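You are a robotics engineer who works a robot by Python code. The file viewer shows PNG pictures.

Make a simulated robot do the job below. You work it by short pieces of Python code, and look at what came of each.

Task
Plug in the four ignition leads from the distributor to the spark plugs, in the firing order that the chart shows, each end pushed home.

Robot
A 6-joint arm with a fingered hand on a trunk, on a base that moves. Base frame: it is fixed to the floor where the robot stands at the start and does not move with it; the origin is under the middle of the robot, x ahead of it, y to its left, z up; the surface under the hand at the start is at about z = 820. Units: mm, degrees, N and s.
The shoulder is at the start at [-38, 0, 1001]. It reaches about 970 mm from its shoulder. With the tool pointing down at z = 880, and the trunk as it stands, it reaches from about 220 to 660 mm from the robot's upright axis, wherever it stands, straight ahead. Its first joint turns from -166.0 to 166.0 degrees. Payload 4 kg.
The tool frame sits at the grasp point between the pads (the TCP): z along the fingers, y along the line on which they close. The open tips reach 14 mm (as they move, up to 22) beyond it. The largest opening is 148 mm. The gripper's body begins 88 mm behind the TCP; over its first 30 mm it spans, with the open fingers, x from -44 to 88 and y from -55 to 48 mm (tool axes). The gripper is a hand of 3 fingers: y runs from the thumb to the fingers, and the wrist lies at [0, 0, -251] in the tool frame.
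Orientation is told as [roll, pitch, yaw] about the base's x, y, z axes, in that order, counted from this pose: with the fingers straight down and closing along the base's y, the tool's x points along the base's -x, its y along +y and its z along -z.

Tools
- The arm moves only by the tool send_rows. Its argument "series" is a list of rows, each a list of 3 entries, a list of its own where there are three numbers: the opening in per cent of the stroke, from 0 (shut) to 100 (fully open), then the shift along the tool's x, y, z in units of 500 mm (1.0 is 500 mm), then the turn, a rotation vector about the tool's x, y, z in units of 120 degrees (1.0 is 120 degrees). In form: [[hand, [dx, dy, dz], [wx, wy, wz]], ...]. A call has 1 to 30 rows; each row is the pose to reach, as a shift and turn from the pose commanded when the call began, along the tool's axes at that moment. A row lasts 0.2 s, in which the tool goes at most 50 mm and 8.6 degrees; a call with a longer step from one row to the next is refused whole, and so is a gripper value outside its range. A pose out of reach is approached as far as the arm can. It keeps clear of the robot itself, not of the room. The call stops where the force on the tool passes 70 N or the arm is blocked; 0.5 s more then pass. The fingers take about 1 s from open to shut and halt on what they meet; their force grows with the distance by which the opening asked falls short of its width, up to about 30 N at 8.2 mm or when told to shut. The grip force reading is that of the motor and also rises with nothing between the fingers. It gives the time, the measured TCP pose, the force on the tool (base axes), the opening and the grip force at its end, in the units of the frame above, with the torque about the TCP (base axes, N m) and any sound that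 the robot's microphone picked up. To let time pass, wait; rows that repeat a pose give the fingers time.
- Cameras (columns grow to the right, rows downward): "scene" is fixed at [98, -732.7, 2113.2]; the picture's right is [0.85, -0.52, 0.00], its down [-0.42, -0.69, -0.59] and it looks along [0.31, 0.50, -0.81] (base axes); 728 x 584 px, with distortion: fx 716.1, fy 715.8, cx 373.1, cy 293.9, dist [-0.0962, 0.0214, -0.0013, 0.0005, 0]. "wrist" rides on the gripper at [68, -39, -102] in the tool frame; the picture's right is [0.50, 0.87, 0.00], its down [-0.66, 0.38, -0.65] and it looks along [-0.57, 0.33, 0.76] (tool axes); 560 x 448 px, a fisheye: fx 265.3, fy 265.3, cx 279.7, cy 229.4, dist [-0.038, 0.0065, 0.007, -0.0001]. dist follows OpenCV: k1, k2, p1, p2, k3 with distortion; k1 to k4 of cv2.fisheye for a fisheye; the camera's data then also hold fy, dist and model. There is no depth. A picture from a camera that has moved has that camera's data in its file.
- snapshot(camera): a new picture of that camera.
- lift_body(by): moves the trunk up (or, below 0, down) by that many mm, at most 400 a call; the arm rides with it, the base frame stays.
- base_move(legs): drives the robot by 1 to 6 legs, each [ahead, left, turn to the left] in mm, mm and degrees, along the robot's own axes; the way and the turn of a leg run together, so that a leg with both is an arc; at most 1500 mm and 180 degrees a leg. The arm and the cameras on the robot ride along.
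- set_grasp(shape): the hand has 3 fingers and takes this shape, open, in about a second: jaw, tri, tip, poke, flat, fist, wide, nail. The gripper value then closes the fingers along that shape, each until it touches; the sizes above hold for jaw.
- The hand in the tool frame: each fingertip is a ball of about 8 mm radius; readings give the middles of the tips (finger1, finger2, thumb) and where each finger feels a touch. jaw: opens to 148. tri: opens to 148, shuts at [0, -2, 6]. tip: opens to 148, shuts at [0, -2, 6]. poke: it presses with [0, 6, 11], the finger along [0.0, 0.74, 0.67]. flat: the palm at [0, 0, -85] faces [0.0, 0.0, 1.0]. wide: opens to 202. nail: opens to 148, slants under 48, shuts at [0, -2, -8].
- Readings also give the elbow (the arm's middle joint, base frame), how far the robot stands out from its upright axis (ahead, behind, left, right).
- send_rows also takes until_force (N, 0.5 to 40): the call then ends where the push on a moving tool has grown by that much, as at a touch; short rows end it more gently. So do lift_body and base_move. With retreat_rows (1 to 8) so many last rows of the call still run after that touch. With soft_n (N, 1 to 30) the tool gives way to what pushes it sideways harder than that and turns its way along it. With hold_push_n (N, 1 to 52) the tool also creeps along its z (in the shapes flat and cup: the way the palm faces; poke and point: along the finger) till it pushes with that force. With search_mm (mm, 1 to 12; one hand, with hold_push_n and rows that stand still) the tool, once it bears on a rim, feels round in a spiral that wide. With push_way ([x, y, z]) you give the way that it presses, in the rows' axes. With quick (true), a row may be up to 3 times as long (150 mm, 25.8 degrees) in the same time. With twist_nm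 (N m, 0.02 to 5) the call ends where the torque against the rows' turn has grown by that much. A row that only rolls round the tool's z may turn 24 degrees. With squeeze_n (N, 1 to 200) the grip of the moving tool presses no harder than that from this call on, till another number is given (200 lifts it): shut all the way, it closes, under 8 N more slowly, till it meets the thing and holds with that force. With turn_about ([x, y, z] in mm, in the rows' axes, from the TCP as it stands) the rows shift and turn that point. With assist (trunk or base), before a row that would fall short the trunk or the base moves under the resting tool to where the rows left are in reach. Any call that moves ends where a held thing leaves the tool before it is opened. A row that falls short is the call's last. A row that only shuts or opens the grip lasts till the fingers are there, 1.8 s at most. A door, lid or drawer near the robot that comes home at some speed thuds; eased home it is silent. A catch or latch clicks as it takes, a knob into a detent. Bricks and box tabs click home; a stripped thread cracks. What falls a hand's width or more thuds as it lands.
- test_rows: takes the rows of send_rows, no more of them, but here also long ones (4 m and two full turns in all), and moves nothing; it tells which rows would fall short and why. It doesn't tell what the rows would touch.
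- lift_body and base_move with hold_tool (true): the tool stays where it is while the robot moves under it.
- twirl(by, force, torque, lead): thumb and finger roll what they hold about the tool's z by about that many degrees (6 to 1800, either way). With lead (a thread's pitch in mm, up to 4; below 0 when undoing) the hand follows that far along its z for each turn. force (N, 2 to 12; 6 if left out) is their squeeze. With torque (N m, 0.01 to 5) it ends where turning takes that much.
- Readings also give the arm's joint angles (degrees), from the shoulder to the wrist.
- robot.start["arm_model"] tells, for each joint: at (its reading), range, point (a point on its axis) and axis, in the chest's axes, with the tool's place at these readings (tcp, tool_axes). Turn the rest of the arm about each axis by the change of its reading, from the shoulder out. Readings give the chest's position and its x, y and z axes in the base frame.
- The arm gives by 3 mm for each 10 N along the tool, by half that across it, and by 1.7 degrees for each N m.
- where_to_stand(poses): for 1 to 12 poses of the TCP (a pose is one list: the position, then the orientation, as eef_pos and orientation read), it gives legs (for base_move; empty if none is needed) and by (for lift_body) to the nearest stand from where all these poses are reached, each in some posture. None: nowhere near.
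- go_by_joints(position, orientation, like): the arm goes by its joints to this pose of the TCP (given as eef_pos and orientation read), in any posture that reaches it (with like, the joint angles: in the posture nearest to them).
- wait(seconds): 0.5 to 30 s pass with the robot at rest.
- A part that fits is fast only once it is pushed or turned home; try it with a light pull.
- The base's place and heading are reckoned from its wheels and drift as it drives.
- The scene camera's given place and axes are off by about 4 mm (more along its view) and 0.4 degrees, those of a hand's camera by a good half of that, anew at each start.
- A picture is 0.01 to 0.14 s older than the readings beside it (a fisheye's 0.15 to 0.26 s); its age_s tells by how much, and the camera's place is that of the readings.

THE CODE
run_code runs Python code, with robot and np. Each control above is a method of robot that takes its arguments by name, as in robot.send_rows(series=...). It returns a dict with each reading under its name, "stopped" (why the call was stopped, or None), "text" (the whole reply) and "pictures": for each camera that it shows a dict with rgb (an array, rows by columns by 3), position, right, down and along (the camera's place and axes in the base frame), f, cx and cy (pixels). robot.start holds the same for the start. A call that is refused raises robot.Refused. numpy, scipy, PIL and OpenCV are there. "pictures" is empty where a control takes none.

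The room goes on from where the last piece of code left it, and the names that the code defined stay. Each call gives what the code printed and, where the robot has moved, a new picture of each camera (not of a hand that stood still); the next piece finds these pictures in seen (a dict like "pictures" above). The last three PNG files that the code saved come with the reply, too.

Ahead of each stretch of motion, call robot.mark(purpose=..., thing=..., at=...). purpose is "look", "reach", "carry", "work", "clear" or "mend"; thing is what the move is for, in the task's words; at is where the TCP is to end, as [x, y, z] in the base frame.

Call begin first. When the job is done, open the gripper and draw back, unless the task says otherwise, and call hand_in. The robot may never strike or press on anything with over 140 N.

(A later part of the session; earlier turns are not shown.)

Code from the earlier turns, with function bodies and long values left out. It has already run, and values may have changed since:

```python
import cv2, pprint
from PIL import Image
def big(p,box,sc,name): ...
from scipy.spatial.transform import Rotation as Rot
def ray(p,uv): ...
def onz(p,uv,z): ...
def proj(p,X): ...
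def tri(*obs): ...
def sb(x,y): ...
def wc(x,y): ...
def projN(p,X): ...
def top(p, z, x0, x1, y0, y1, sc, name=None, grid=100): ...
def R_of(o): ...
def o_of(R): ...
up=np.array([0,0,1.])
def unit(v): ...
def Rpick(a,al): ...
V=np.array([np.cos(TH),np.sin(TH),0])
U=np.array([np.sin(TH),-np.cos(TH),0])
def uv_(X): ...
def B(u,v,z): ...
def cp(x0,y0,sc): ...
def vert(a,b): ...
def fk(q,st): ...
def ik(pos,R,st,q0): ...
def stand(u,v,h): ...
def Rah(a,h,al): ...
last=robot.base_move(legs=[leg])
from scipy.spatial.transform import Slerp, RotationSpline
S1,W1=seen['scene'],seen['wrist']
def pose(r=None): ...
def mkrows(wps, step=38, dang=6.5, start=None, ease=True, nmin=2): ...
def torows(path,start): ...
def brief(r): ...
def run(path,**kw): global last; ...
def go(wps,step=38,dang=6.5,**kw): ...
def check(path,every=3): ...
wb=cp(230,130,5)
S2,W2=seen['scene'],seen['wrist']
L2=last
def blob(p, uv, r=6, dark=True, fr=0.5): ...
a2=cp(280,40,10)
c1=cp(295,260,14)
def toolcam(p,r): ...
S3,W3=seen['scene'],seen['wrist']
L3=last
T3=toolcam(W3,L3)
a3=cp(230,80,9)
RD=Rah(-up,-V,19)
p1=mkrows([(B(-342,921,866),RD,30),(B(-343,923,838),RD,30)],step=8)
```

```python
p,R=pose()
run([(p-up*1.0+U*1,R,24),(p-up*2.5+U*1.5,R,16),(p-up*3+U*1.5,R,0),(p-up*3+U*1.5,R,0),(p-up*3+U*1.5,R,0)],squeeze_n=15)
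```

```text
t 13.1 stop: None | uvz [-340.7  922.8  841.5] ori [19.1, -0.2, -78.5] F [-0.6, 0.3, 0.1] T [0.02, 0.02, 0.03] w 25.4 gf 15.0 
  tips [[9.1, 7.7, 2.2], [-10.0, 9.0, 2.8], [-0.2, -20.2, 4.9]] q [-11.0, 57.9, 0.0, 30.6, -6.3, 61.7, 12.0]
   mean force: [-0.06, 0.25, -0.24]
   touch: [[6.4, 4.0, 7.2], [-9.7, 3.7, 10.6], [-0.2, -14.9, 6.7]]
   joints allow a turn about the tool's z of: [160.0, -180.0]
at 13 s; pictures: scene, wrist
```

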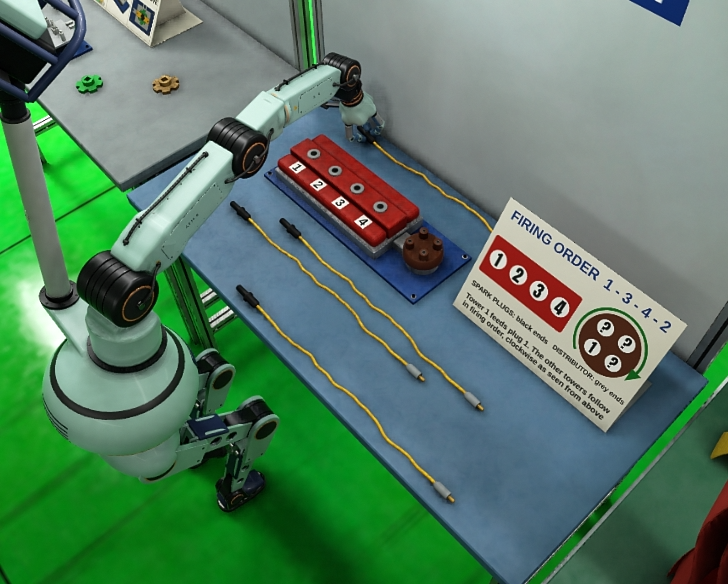

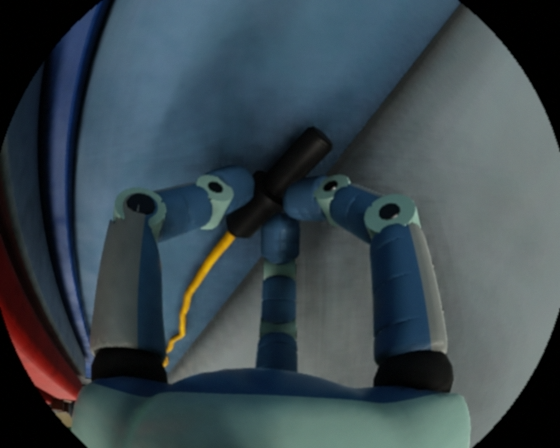

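```python
def hd(az): a=np.radians(az); return V*np.cos(a)+U*np.sin(a)   # heading, az to the right of "away"
def Rt(az,al): return Rah(-up,-hd(az),al)
path=mkrows([(B(-338,905,900),Rt(0,22),0),(B(-315,865,1200),Rt(0,60),0),(B(-270,845,1560),Rt(0,110),0)],step=28)
check(path)
```

```text
0 [-340.2  918.4  854.3] [-11.1  55.1   0.   34.5  -6.6  60.   12.5] 0.0 wrist [-340.3  833.6 1090.6]
3 [-335.9  898.8  932.3] [-11.8  39.9   0.   53.4  -9.3  50.1  15.4] 0.0 wrist [-335.9  788.1 1157.6]
6 [-330.6  885.5 1011.8] [-12.5  27.8   0.   66.4 -14.5  39.8  19.7] 0.0 wrist [-330.6  737.  1214.2]
9 [-324.7  875.  1092.2] [-13.2  18.7   0.   73.5 -21.   32.6  25. ] 0.0 wrist [-324.7  693.2 1265.2]
12 [-317.7  867.1 1172.6] [-13.6  11.9   0.   76.7 -28.5  27.1  31. ] 0.0 wrist [-317.7  657.7 1311. ]
15 [-309.4  861.3 1252.7] [-13.6   6.8   0.   77.7 -38.8  21.6  39.5] 0.0 wrist [-309.4  629.7 1349.5]
18 [-300.3  856.  1332.8] [-13.2   3.6   0.   76.8 -53.7  16.4  52.6] 0.0 wrist [-300.3  610.1 1383. ]
21 [-290.4  851.3 1412.9] [-12.3   2.3   0.   73.2 -74.5  12.5  71.8] 0.0 wrist [-290.4  600.3 1414.7]
24 [-279.6  847.4 1493.1] [ -10.8    3.2    0.    66.4 -101.5   10.2   97.6] 0.0 wrist [-279.6  600.8 1446.4]
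27 [-270.  845. 1560.] [  -9.3    6.3    0.    57.2 -122.8    9.4  118.3] 0.0 wrist [-270.   609.1 1474.2]
at 13 s; pictures: none, as the robot has not moved
```

```python
w1=[(B(-338,905,900),Rt(0,22),0),(B(-315,865,1200),Rt(-5,55),0),(B(-270,815,1550),Rt(-25,98),0)]
w2=[(B(-60,640,1560),Rt(5,82),0),(B(420,450,1520),Rt(55,85),0)]
w3=[(B(100,450,1160),Rt(20,35),0),(B(-215,450,860),Rt(0,4),0)]
check(mkrows(w1+w2+w3,step=30),every=3)
```

```text
0 [-340.1  918.   855.4] [-11.2  54.8   0.   34.9  -6.7  59.9  12.5] 0.0 wrist [-340.2  833.  1091.6]
3 [-335.4  897.7  940.2] [-11.6  39.    0.   53.9  -8.7  50.1  14.3] 0.0 wrist [-333.4  785.7 1164.8]
6 [-329.4  885.4 1026.8] [-11.8  27.3   0.   64.7 -10.7  41.6  14.6] 0.0 wrist [-322.7  737.9 1229.8]
9 [-322.7  875.5 1114.1] [-11.6  18.4   0.   69.8 -12.   35.8  13.8] 0.0 wrist [-310.5  696.6 1289.8]
12 [-314.9  864.9 1201.1] [-11.1  11.4   0.   71.7 -11.7  31.2  11.6] 0.0 wrist [-296.7  659.7 1344.6]
15 [-307.   854.4 1302.7] [-7.9  6.3  0.  68.8  4.2 28.1 -4.7] 0.0 wrist [-265.1  629.5 1406. ]
18 [-298.4  844.7 1414.1] [ -3.7   5.6   0.   58.3  22.3  30.9 -21. ] 0.0 wrist [-233.7  609.5 1473.4]
21 [-287.1  832.8 1506.1] [  1.4   7.6   0.   46.9  40.4  34.3 -34.5] 0.0 wrist [-201.4  597.3 1519.4]
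24 [-270.9  816.  1549.6] [  7.3   6.1   0.   49.6  69.2  33.8 -59.1] 0.0 wrist [-166.7  590.  1516.8]
27 [-229.1  774.3 1555. ] [ 10.   -2.2   0.   56.8  54.4  31.9 -45.3] 0.0 wrist [-160.9  533.2 1541.2]
30 [-154.6  707.3 1558.5] [ 22.5 -10.7   0.   62.7  49.4  38.8 -37.5] 0.0 wrist [-127.4  457.9 1567.5]
33 [ -72.4  647.  1560. ] [ 42.  -13.5   0.   62.2  53.5  50.8 -36.3] 0.0 wrist [ -87.2  398.4 1591.4]
36 [  12.6  606.6 1559.1] [ 59.1 -12.4   0.   62.7  62.1  55.8 -40.8] 0.0 wrist [ -39.7  363.4 1592.2]
39 [ 116.7  566.9 1555.7] [ 72.8  -6.5   0.   60.   68.3  58.2 -44.8] 0.0 wrist [  29.   333.8 1586.6]
42 [ 225.2  529.4 1549.9] [ 80.2   2.8   0.   52.4  68.5  56.9 -44.8] 0.0 wrist [ 104.   311.5 1578.6]
45 [ 322.4  496.1 1542.1] [ 83.5  13.5   0.   40.8  63.4  53.7 -40.1] 0.0 wrist [ 170.2  298.3 1568.4]
48 [ 392.5  469.2 1532.3] [ 84.2  22.2   0.   29.7  54.   50.1 -31.7] 0.0 wrist [ 212.7  295.8 1556.4]
51 [ 420.   450.8 1520.7] [ 82.6  20.5   0.   35.2  45.2  42.2 -26.7] 0.0 wrist [ 216.5  305.6 1542.7]
54 [ 401.5  441.7 1492.3] [ 85.6  20.3   0.   34.8  48.3  54.  -31.6] 0.0 wrist [ 215.2  283.9 1550.5]
57 [ 353.2  439.6 1434.6] [ 86.3  11.    0.   53.1  52.5  59.1 -43.1] 0.0 wrist [ 191.4  273.5 1530.8]
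60 [ 285.7  441.8 1358.8] [ 84.4   0.8   0.   73.   52.4  62.  -52.5] 0.0 wrist [ 152.5  275.  1490.8]
63 [ 209.6  446.  1275.9] [ 80.   -7.9   0.   90.3  49.   62.9 -58.2] 0.0 wrist [ 108.2  286.  1440.6]
66 [ 135.7  449.4 1197.2] [ 73.4 -14.2   0.  103.7  43.6  62.6 -59.7] 0.0 wrist [  67.8  303.5 1389.8]
69 [  72.2  450.  1131.5] [ 65.  -18.7   0.  114.1  37.4  59.8 -57.9] 0.0 wrist [  28.9  323.5 1343.9]
72 [  10.2  450.  1069.5] [ 53.1 -22.7   0.  124.2  29.7  53.  -51.2] 0.0 wrist [ -21.   344.7 1295.2]
75 [ -52.8  450.  1008.4] [ 38.1 -24.    0.  132.6  20.3  45.8 -38.7] 0.0 wrist [ -73.2  367.9 1244.7]
78 [-117.   450.   948.3] [ 21.5 -21.1   0.  138.6  10.1  39.1 -21.9] 0.0 wrist [-127.9  392.8 1192.5]
81 [-182.1  450.   889.2] [  5.8 -13.2   0.  141.4   2.   33.4  -5.3] 0.0 wrist [-185.3  419.  1138.3]
83 [-215.  450.  860.] [ -1.1  -7.6   0.  141.4  -0.6  30.9   1.5] 0.0 wrist [-215.   432.5 1110.4]
at 13 s; pictures: none, as the robot has not moved
```

```python
robot.mark(purpose="carry",thing="ignition lead from behind the engine to the front of the bench",at=B(-215,450,838).tolist())
go(w1,step=28)
```

```text
t 18.8 stop: stopped in row 27: the held thing left the tool; the commanded pose is now the measured one | uvz [-277.9  822.8 1503.4] ori [92.3, 0.9, -56.7] F [1.2, 0.6, -0.7] T [-0.03, 0.0, 0.0] w 8.9 gf 0.0 
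  tips [[8.9, 4.8, 5.7], [-8.9, 6.0, 7.0], [0.7, -13.1, 6.0]] q [4.9, 3.2, 0.0, 58.4, 64.7, 30.2, -58.0]
   joints allow a turn about the tool's z of: [230.0, -110.0]
   heard: thud
   stopped in row 27: the held thing left the tool; the commanded pose is now the measured one
at 19 s; pictures: scene, wrist
```

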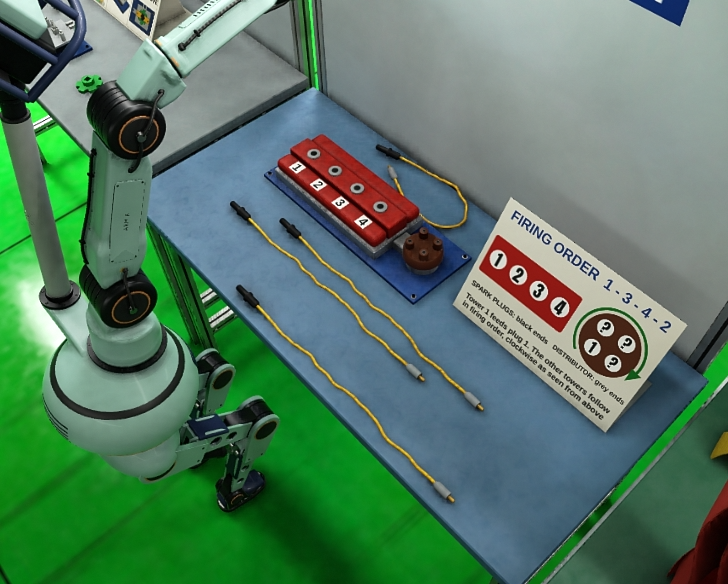

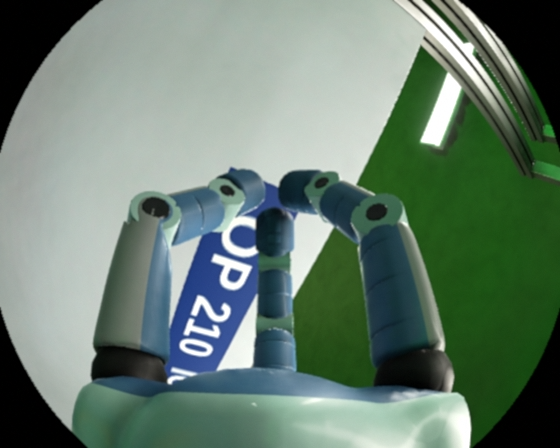

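```python
S4=seen['scene']
def topuv(p,z,u0,u1,v0,v1,sc,name=None,grid=50,off=(0,0)):
    H=int((v1-v0)*sc);W=int((u1-u0)*sc)
    vv,uu=np.meshgrid(v1-np.arange(H)/sc,u0+np.arange(W)/sc,indexing='ij')
    X=(uu.ravel()[:,None]-off[0])*U+(vv.ravel()[:,None]-off[1])*V+z*up
    uv=projN(p,X).reshape(H,W,2).astype(np.float32)
    im=cv2.remap(np.ascontiguousarray(p['rgb']),uv[...,0],uv[...,1],cv2.INTER_CUBIC)
    if grid:
        o=im.copy()
        for x in np.arange(np.ceil(v0/grid)*grid,v1,grid):
            r=int(round((v1-x)*sc));cv2.line(o,(0,r),(W,r),(255,255,255),1)
            for I in(im,o):cv2.putText(I,str(int(x)),(2,r-2),0,0.45,(255,255,0),1)
        for y in np.arange(np.ceil(u0/grid)*grid,u1,grid):
            c=int(round((y-u0)*sc));cv2.line(o,(c,0),(c,H),(255,255,255),1)
            for I in(im,o):cv2.putText(I,str(int(y)),(c+2,12),0,0.45,(255,255,0),1)
        im=cv2.addWeighted(im,0.78,o,0.22,0)
    if name: Image.fromarray(im).save(name)
    return im
big(S4,(355,125,485,245),9,'a.png')
topuv(S4,829,-450,200,620,1000,2,'b.png')
topuv(S2,829,-450,200,620,1000,2,'c.png');
```

```text
at 19 s; pictures: a.png, b.png, c.png
```

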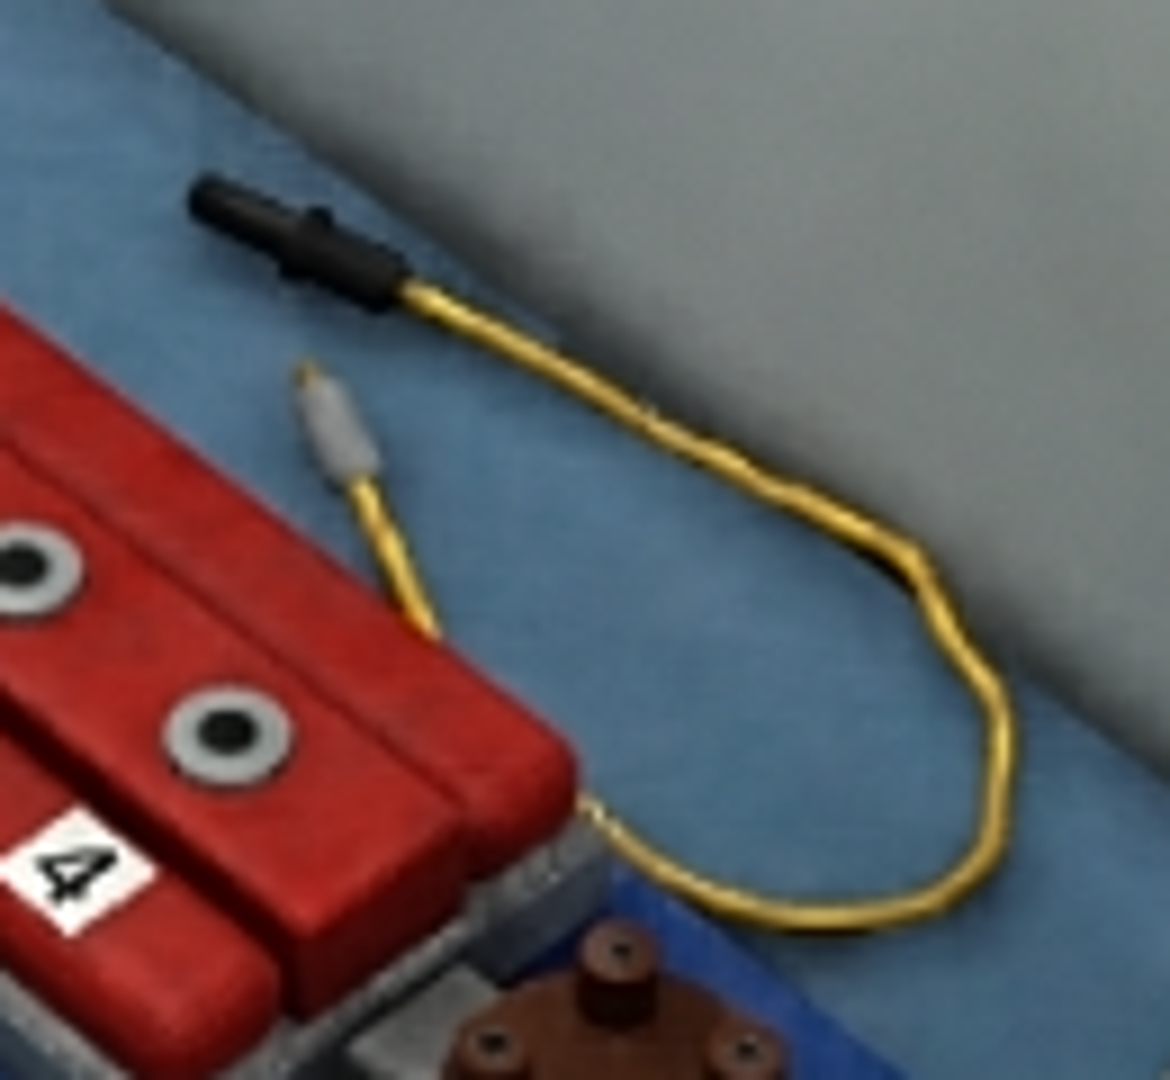

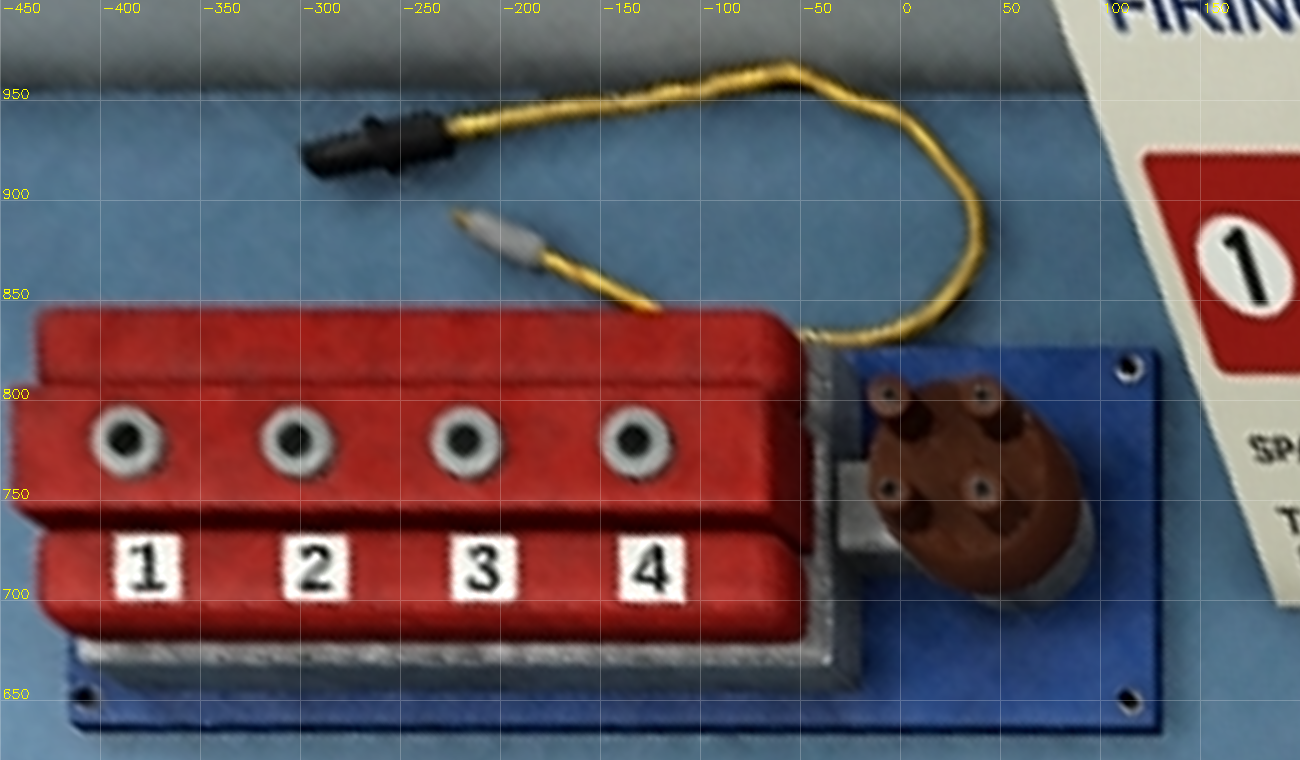

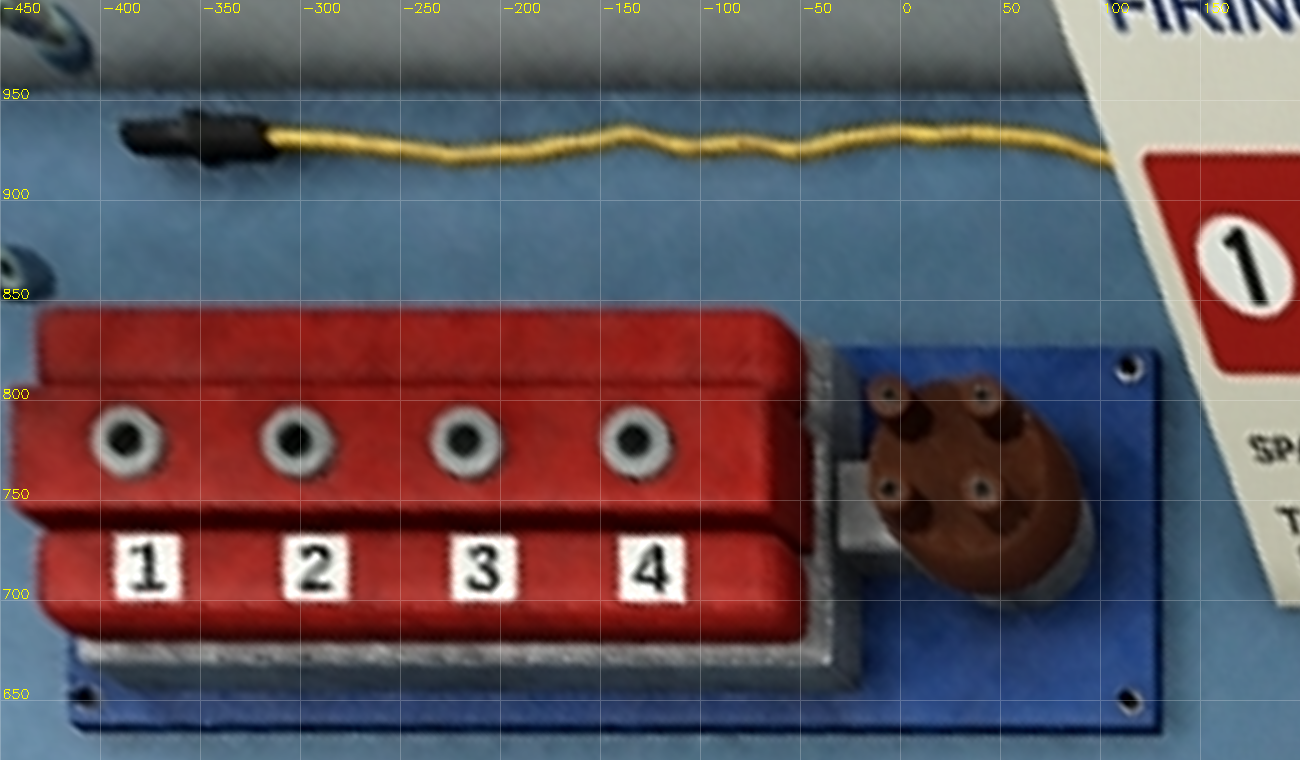

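```python
topuv(S4,829,-450,-50,320,640,3,'a.png',off=(5,-8))
topuv(W1,829,-450,-50,320,640,3,'b.png')
topuv(S4,828,200,550,320,640,3,'c.png',off=(5,-8));
```

```text
at 19 s; pictures: a.png, b.png, c.png
```

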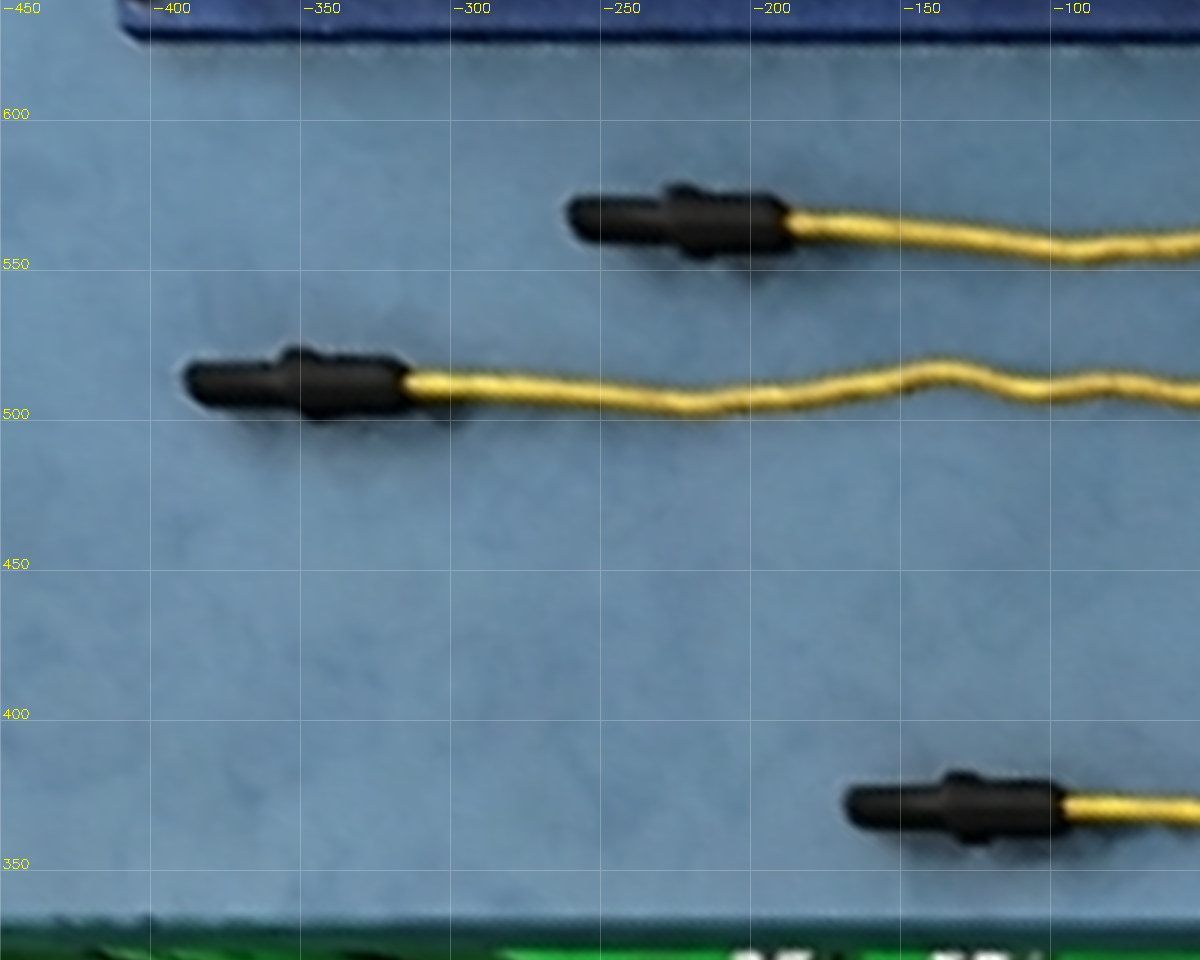

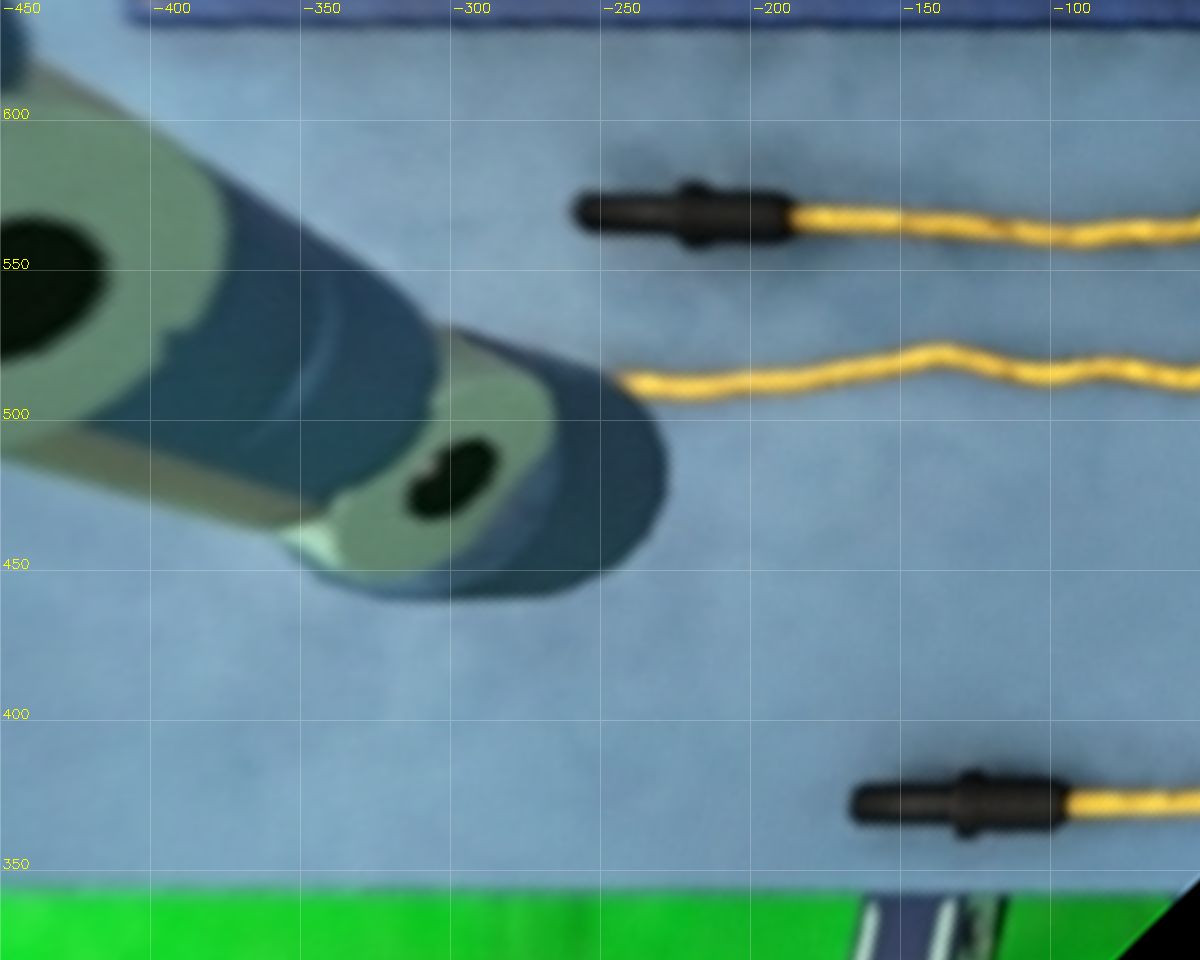

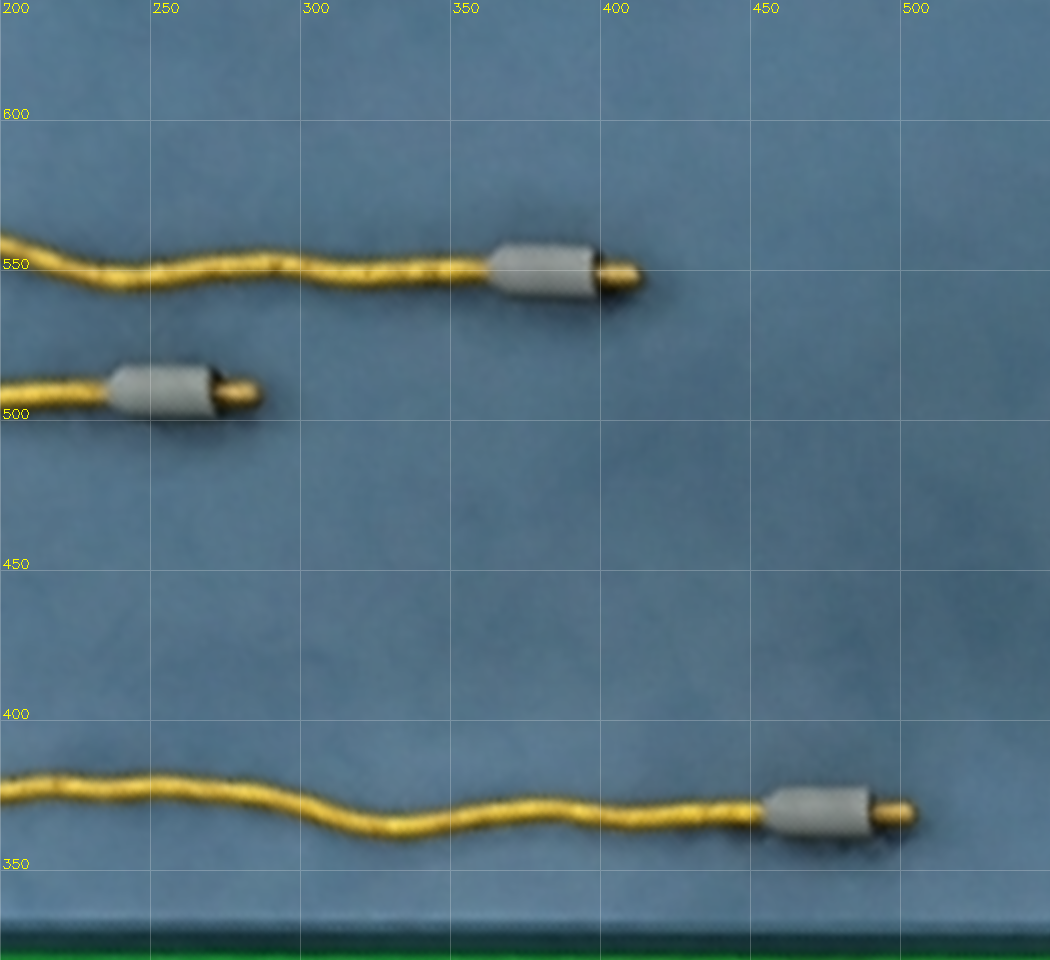

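```python
AL=32
def pickpose(pinch,a,al=AL,yf=10):
    R=Rpick(a,al); return np.array(pinch)-R@np.array([0,yf,6.]),R
pB,RB=pickpose(B(-198,568,829),-U)
robot.mark(purpose="reach",thing="black end of the lead for plug 4",at=pB.tolist())
path=mkrows([(B(-215,640,1150),Rah(-up,-hd(-45),62),20),(pB+up*48+U*12,RB,27)],step=42,dang=7)
check(path)
```

```text
0 [-274.   811.5 1482.4] [  6.    0.8   0.   64.1  69.2  31.5 -63.6] 0.0 wrist [-174.5  581.1 1478.7]
3 [-250.8  743.3 1357.4] [ 15.3  -9.4   0.   91.5  84.6  45.2 -87.1] 0.0 wrist [-126.8  527.9 1392.7]
6 [-230.4  683.5 1245.6] [ 23.5 -12.2   0.  107.3  83.8  58.2 -99. ] 0.0 wrist [ -87.7  490.6 1319.4]
9 [-216.7  644.5 1162.6] [  27.9  -10.1    0.   113.3   76.3   65.7 -105.3] 0.0 wrist [ -61.7  480.8 1273. ]
12 [-210.   627.1 1108.5] [ 27.7  -8.9   0.  116.6  70.3  63.7 -92.3] 0.0 wrist [ -61.1  479.2 1246.2]
15 [-204.1  612.3 1058.6] [ 27.1  -6.7   0.  118.9  65.   61.5 -74.6] 0.0 wrist [ -60.5  482.8 1218.6]
18 [-199.   599.5 1013. ] [ 26.6  -2.7   0.  119.4  60.   61.2 -56.7] 0.0 wrist [ -54.8  494.3 1189.5]
21 [-194.7  588.8  972.8] [ 26.5   2.6   0.  118.4  55.9  62.9 -39.3] 0.0 wrist [ -44.2  510.9 1158. ]
24 [-191.2  580.1  939.2] [ 26.8   8.8   0.  116.2  52.9  66.2 -22.4] 0.0 wrist [ -29.4  529.4 1124.2]
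27 [-188.6  573.8  913.2] [ 27.5  15.1   0.  113.3  51.3  70.8  -6.1] 0.0 wrist [ -11.9  546.7 1089.4]
30 [-186.9  569.7  896. ] [ 28.4  21.1   0.  110.3  51.1  76.2   9.9] 0.0 wrist [   6.6  560.  1055.6]
33 [-186.2  568.   888.8] [ 29.5  26.    0.  107.7  52.2  81.9  25.9] 0.0 wrist [  24.   567.4 1025.9]
34 [-186.2  568.   888.7] [ 29.7  26.7   0.  107.3  52.6  82.9  28.6] 0.0 wrist [  26.6  568.  1021.7]
at 19 s; pictures: none, as the robot has not moved
```

```python
def fill(wps):
    # R=None: turn evenly between the given orientations
    p0,Rr=pose();Ps=[p0]+[np.array(w[0],float) for w in wps];Rs=[Rr]+[w[1] for w in wps]
    d=np.r_[0,np.cumsum(np.linalg.norm(np.diff(Ps,axis=0),axis=1)+1e-6)]
    k=[i for i,r in enumerate(Rs) if r is not None]
    f=Slerp(d[k],Rot.from_matrix(np.array([Rs[i] for i in k])))
    return [(Ps[i+1],f(d[i+1]).as_matrix(),wps[i][2]) for i in range(len(wps))]
path=mkrows(fill([(B(-215,640,1120),None,20),(pB+up*48+U*12,RB,27)]),step=42,dang=7)
check(path)
```

```text
0 [-275.6  815.7 1491.3] [  4.5   1.6   0.   61.   61.6  29.7 -53.2] 0.0 wrist [-183.7  582.2 1489.5]
3 [-262.2  774.7 1418.3] [  5.1  -6.7   0.   75.5  49.2  31.6 -28.8] 0.0 wrist [-183.3  541.7 1467.9]
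6 [-249.3  736.5 1344. ] [  7.4 -11.    0.   84.6  42.4  38.7  -9.1] 0.0 wrist [-172.9  519.4 1444.2]
9 [-237.1  700.9 1268.6] [ 11.5 -12.2   0.   91.4  42.2  48.    3.5] 0.0 wrist [-152.2  513.3 1412.1]
12 [-225.4  668.2 1192.2] [ 16.3 -10.5   0.   97.2  44.9  57.4  11.7] 0.0 wrist [-122.3  519.8 1366.4]
15 [-214.3  638.1 1114.9] [ 20.9  -5.6   0.  102.3  47.9  65.9  17.3] 0.0 wrist [ -85.4  533.9 1303.4]
18 [-203.8  610.8 1036.3] [ 24.7   2.6   0.  106.4  50.3  72.8  21.5] 0.0 wrist [ -44.8  550.2 1220.8]
21 [-194.   586.3  956.3] [ 27.7  14.4   0.  108.3  51.8  78.5  25.2] 0.0 wrist [  -4.3  563.1 1119. ]
24 [-186.2  568.   888.7] [ 29.7  26.7   0.  107.3  52.6  82.9  28.6] 0.0 wrist [  26.6  568.  1021.7]
at 19 s; pictures: none, as the robot has not moved
```

```python
run(path,squeeze_n=15)
S5,W5,=None,None
```

```text
t 24.7 stop: None | uvz [-185.1  565.4  887.2] ori [-58.2, -0.1, -169.3] F [0.3, 0.6, 0.3] T [0.0, 0.02, 0.05] w 39.3 gf 0.0 
  tips [[23.5, 13.9, 6.8], [-24.1, 13.9, 6.2], [-0.3, -27.1, 6.0]] q [30.1, 26.8, 0.0, 107.8, 52.5, 83.0, 28.2]
   joints allow a turn about the tool's z of: [140.0, -200.0]
at 25 s; pictures: scene, wrist
```

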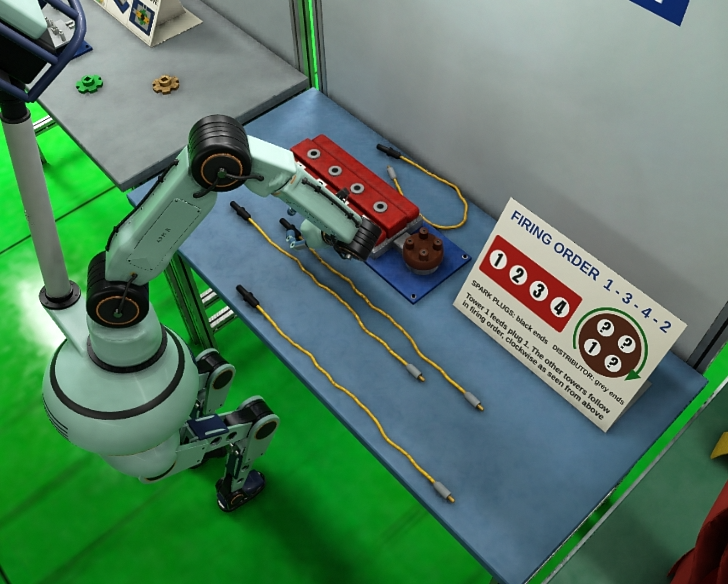

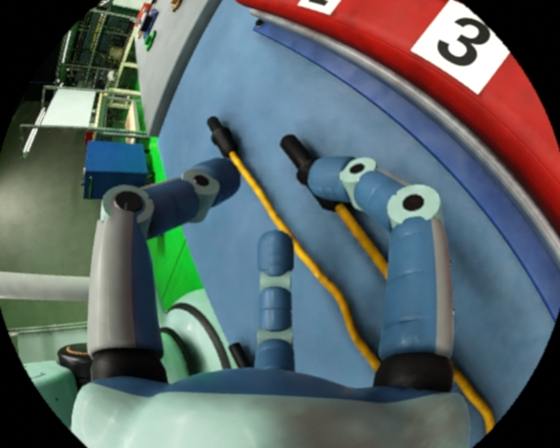

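```python
LOG=[(W1,None),(W2,L2),(W3,L3)]
def keep():
    global Wn,Sn
    Wn,Sn=seen['wrist'],seen['scene'];LOG.append((Wn,last));T=toolcam(Wn,last);print('cam in tool',T['position'],'#',len(LOG)-1)
keep()
topuv(Wn,829,-400,-130,480,640,4,'a.png',grid=20);
big(Wn,(200,100,400,300),5,'b.png')
```

```text
cam in tool [  69.2  -41.3 -102. ] # 3
at 25 s; pictures: a.png, b.png
```

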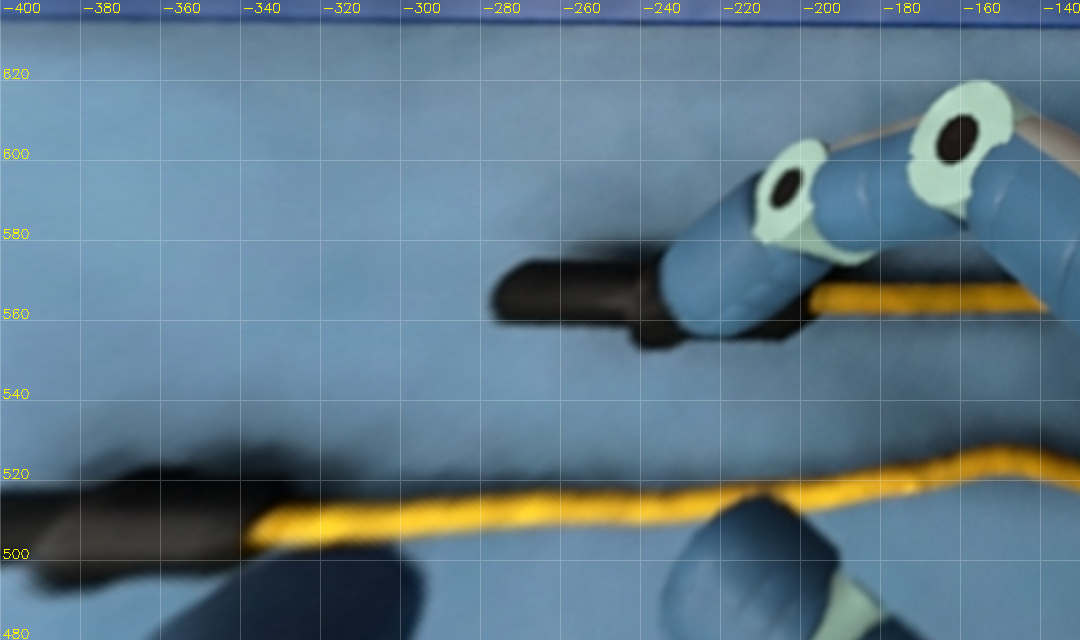

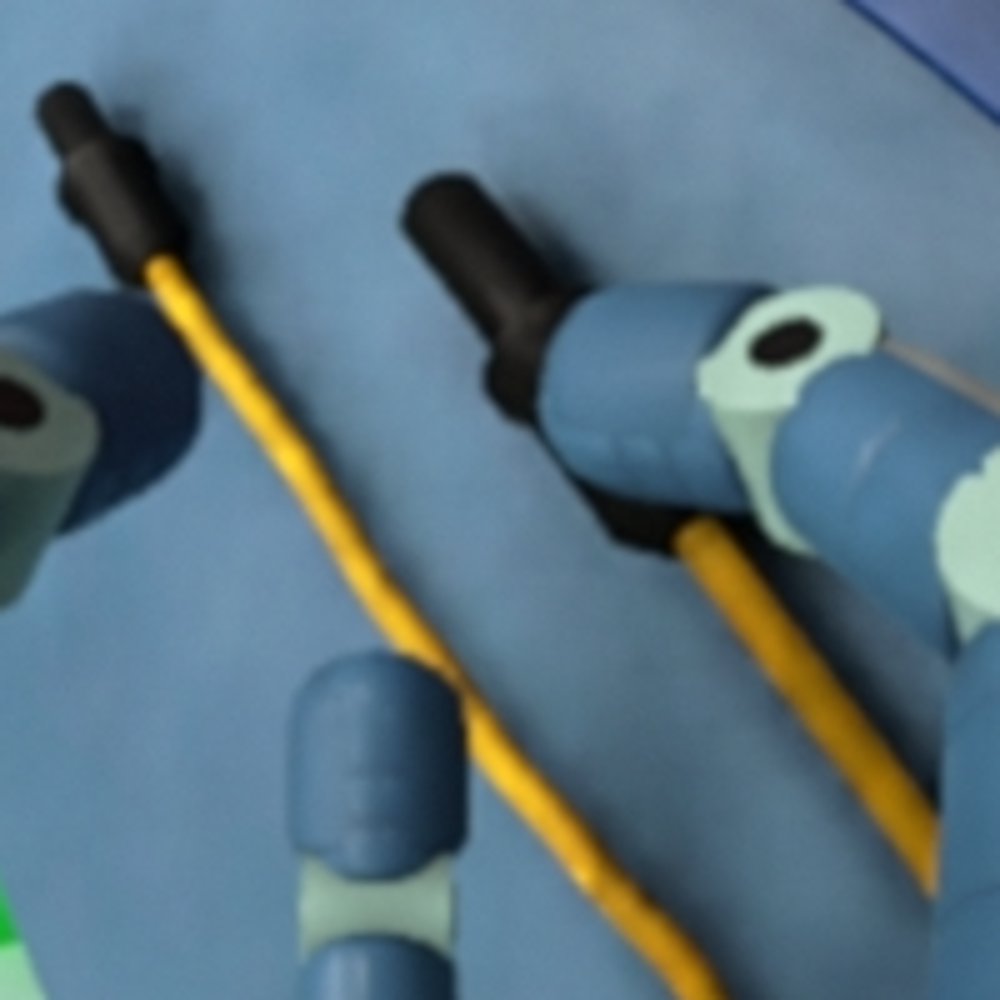

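```python
for i in range(2):
    r=robot.snapshot(camera="wrist"); print(r['text'][:330]); w=r['pictures']['wrist']; print(w['position'],Wn['position'],w['age_s'],toolcam(w,r)['position'])
print(list(r.keys()))
p,R,_=fk(r['joint angles'],r);print(p,o_of(R))
```

```text
taken
Traceback (most recent call last):
  File "code26", line 3, in <module>
    r=robot.snapshot(camera="wrist"); print(r['text'][:330]); w=r['pictures']['wrist']; print(w['position'],Wn['position'],w['age_s'],toolcam(w,r)['position'])
                                                                                                                                      ~~~~~~~^^^^^
  File "code11", line 11, in toolcam
    pos,R=pose(r);q=dict(p);q['position']=R.T@(np.array(p['position'])-pos)
          ~~~~^^^
  File "code8", line 10, in pose
    r=r or last; return np.array(r['eef_pos'],float),R_of(r['orientation'])
                                 ~^^^^^^^^^^^
KeyError: 'eef_pos'
at 25 s; pictures: none, as the robot has not moved
```

```python
print(r.keys(),w['position'],Wn['position'],w['age_s'],Wn['age_s'])
old=last
last=robot.wait(seconds=0.5);brief(last);print(old['chest position'],last['chest position'])
w=robot.snapshot(camera="wrist")['pictures']['wrist'];print(w['position'],toolcam(w,last)['position'])
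for r_ in (L2,L3,old,last):
    p,R,_=fk(r_['joint angles'],r_);print(p-np.array(r_['eef_pos']),o_of(R)-r_['orientation'])
topuv(w,829,-400,-130,480,640,4,'a.png',grid=20);
```

```text
dict_keys(['stopped', 'text', 'taken', 'pictures']) [599.9 238.7 975.9] [599.9 238.7 975.9] 0.203 0.203
t 25.2 stop: None | uvz [-185.2  565.5  887.5] ori [-58.1, -0.1, -169.1] F [0.1, 0.8, 0.0] T [-0.01, 0.01, -0.01] w 39.3 gf 0.1 
  tips [[23.5, 13.9, 6.8], [-24.1, 13.9, 6.2], [-0.3, -27.1, 6.0]] q [30.1, 26.7, 0.0, 107.9, 52.5, 82.9, 28.2]
   mean force: [-0.26, 0.13, -0.24]
[69.7, 227.7, 1006.5] [69.7, 227.7, 1006.5]
[599.  239.4 976. ] [  68.1  -41.2 -101.5]
[-0.2 -1.7 -0.4] [-0. -0.  0.]
[-1.  -0.9  0. ] [ 0.  -0.1  0. ]
[-0.8 -0.5  0.4] [-0.1 -0.   0.2]
[-1.1 -0.6  0.2] [-0.1 -0.  -0. ]
at 25 s; pictures: scene, wrist, a.png
```

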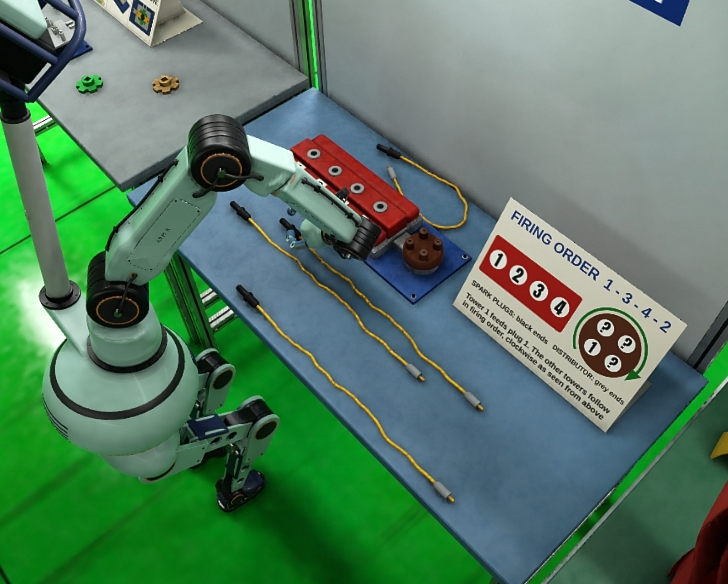

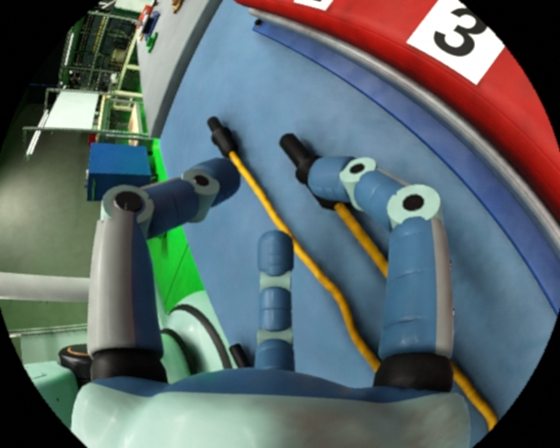

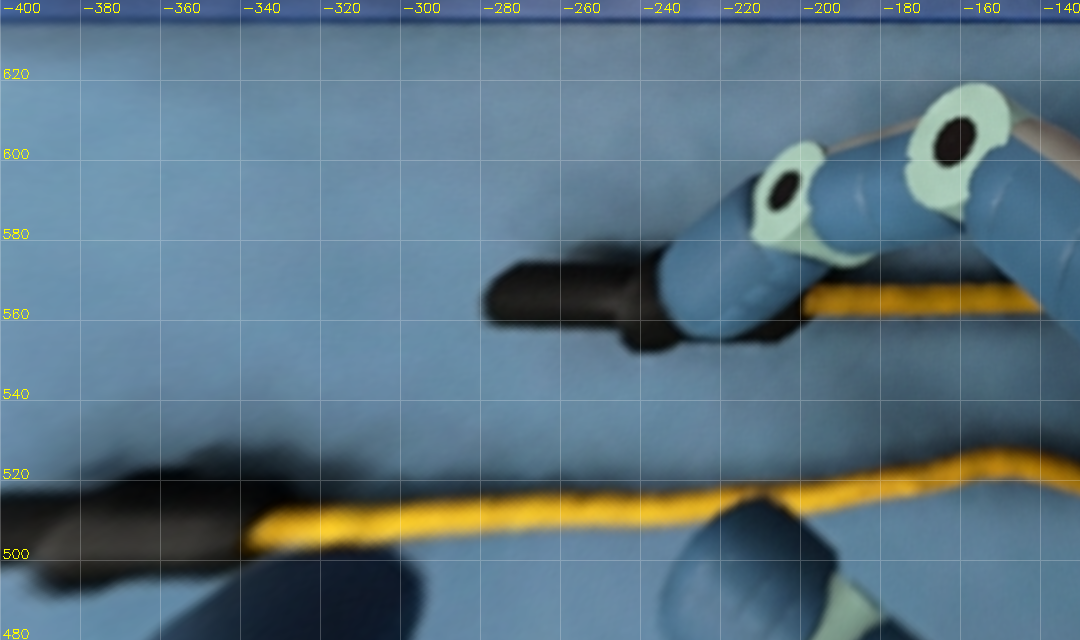

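```python
import time
Wa=Wn;Wb=seen['wrist']
def shift(a,b):
    g1=cv2.cvtColor(a['rgb'],cv2.COLOR_RGB2GRAY);g2=cv2.cvtColor(b['rgb'],cv2.COLOR_RGB2GRAY)
    pts=np.array([[259,21],[213,122],[290,140],[414,46],[480,93],[90,143],[143,145],[60,125],[237,350],[413,202],[128,202]],np.float32).reshape(-1,1,2)
    q,st,e=cv2.calcOpticalFlowPyrLK(g1,g2,pts,None,winSize=(15,15));return (q-pts)[:,0].round(1).tolist()
print(shift(Wa,Wb))
for k in('right','down','along'):print(np.round(Wa[k],4).tolist(),np.round(Wb[k],4).tolist())
time.sleep(1.0)
Wc=robot.snapshot(camera="wrist")['pictures']['wrist'];print(shift(Wb,Wc),Wc['position'])
print('plate hole: wrist',uv_(onz(Wc,blob(Wc,(259,21),3),826)),' scene',uv_(onz(S4,blob(S4,sb(200,291),2),826)),' W1',uv_(onz(W1,blob(W1,wb(925,457),3),826)))
topuv(W1,872,-380,-50,640,740,3,'a.png',grid=20);topuv(Wc,872,-380,-50,640,740,3,'b.png',grid=20);topuv(S4,872,-380,-50,640,740,3,'c.png',grid=20,off=(5,-8));
```

```text
[[-0.800000011920929, -0.10000000149011612], [0.20000000298023224, 0.30000001192092896], [-0.699999988079071, -1.100000023841858], [-4.199999809265137, -8.0], [-1.7000000476837158, -9.600000381469727], [3.0, 2.0999999046325684], [3.0999999046325684, 2.200000047683716], [10.5, 2.5999999046325684], [0.5, 1.2999999523162842], [0.10000000149011612, 0.0], [-0.0, -0.10000000149011612]]
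[0.5749, -0.3543, -0.7375] [0.5761, -0.3548, -0.7364]
[-0.5015, -0.8649, 0.0246] [-0.5008, -0.8652, 0.025]
[-0.6465, 0.3558, -0.6749] [-0.646, 0.3544, -0.6761]
[[-0.10000000149011612, -0.10000000149011612], [-0.20000000298023224, -0.20000000298023224], [0.0, -0.10000000149011612], [0.30000001192092896, -0.0], [1.7000000476837158, -0.800000011920929], [0.10000000149011612, 0.20000000298023224], [-0.20000000298023224, -0.10000000149011612], [-0.20000000298023224, -0.20000000298023224], [-0.10000000149011612, -0.10000000149011612], [0.0, -0.0], [-0.10000000149011612, 0.20000000298023224]] [599.  239.4 976. ]
plate hole: wrist [-431.4  647.3  826. ]  scene [-411.   653.7  826. ]  W1 [-405.   647.6  826. ]
at 25 s; pictures: a.png, b.png, c.png
```

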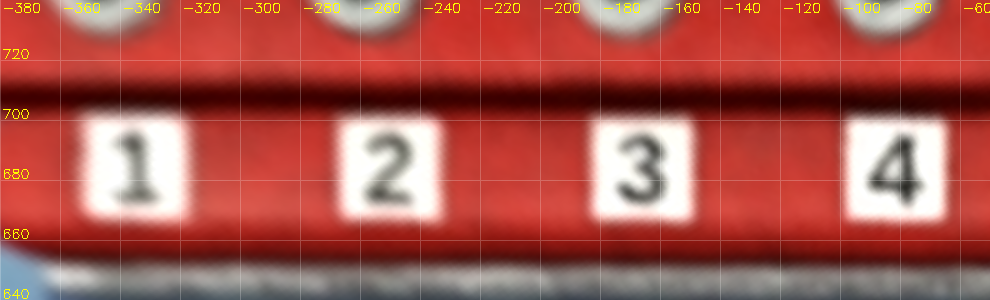

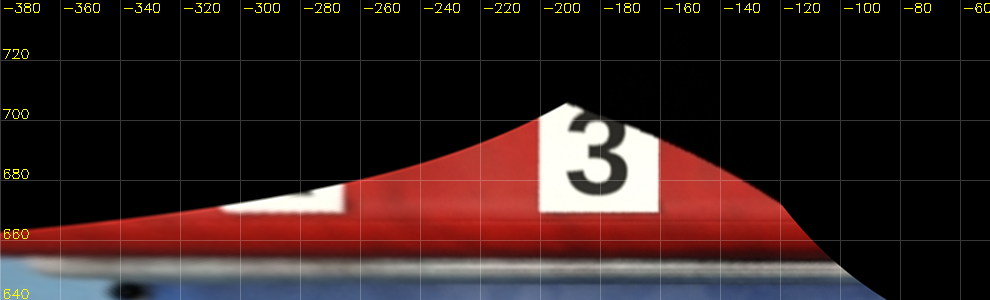

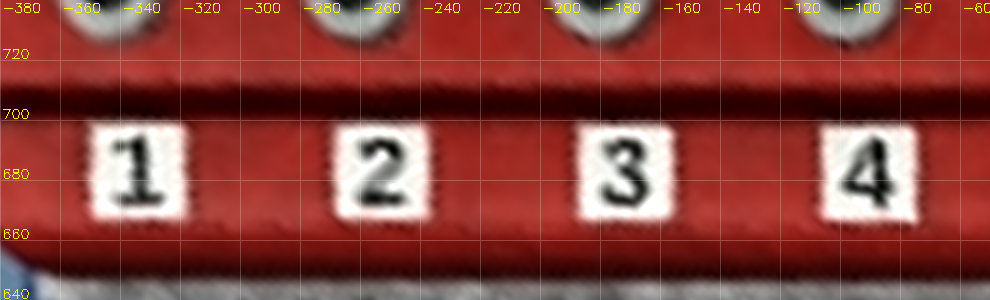

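```python
LOG[3]=(Wc,last);L5=last
big(Wc,(200,0,520,160),4,'a.png')
big(W2,(30,0,300,310),4,'b.png')
big(S4,(255,125,425,265),8,'c.png')
```

```text
at 25 s; pictures: a.png, b.png, c.png
```

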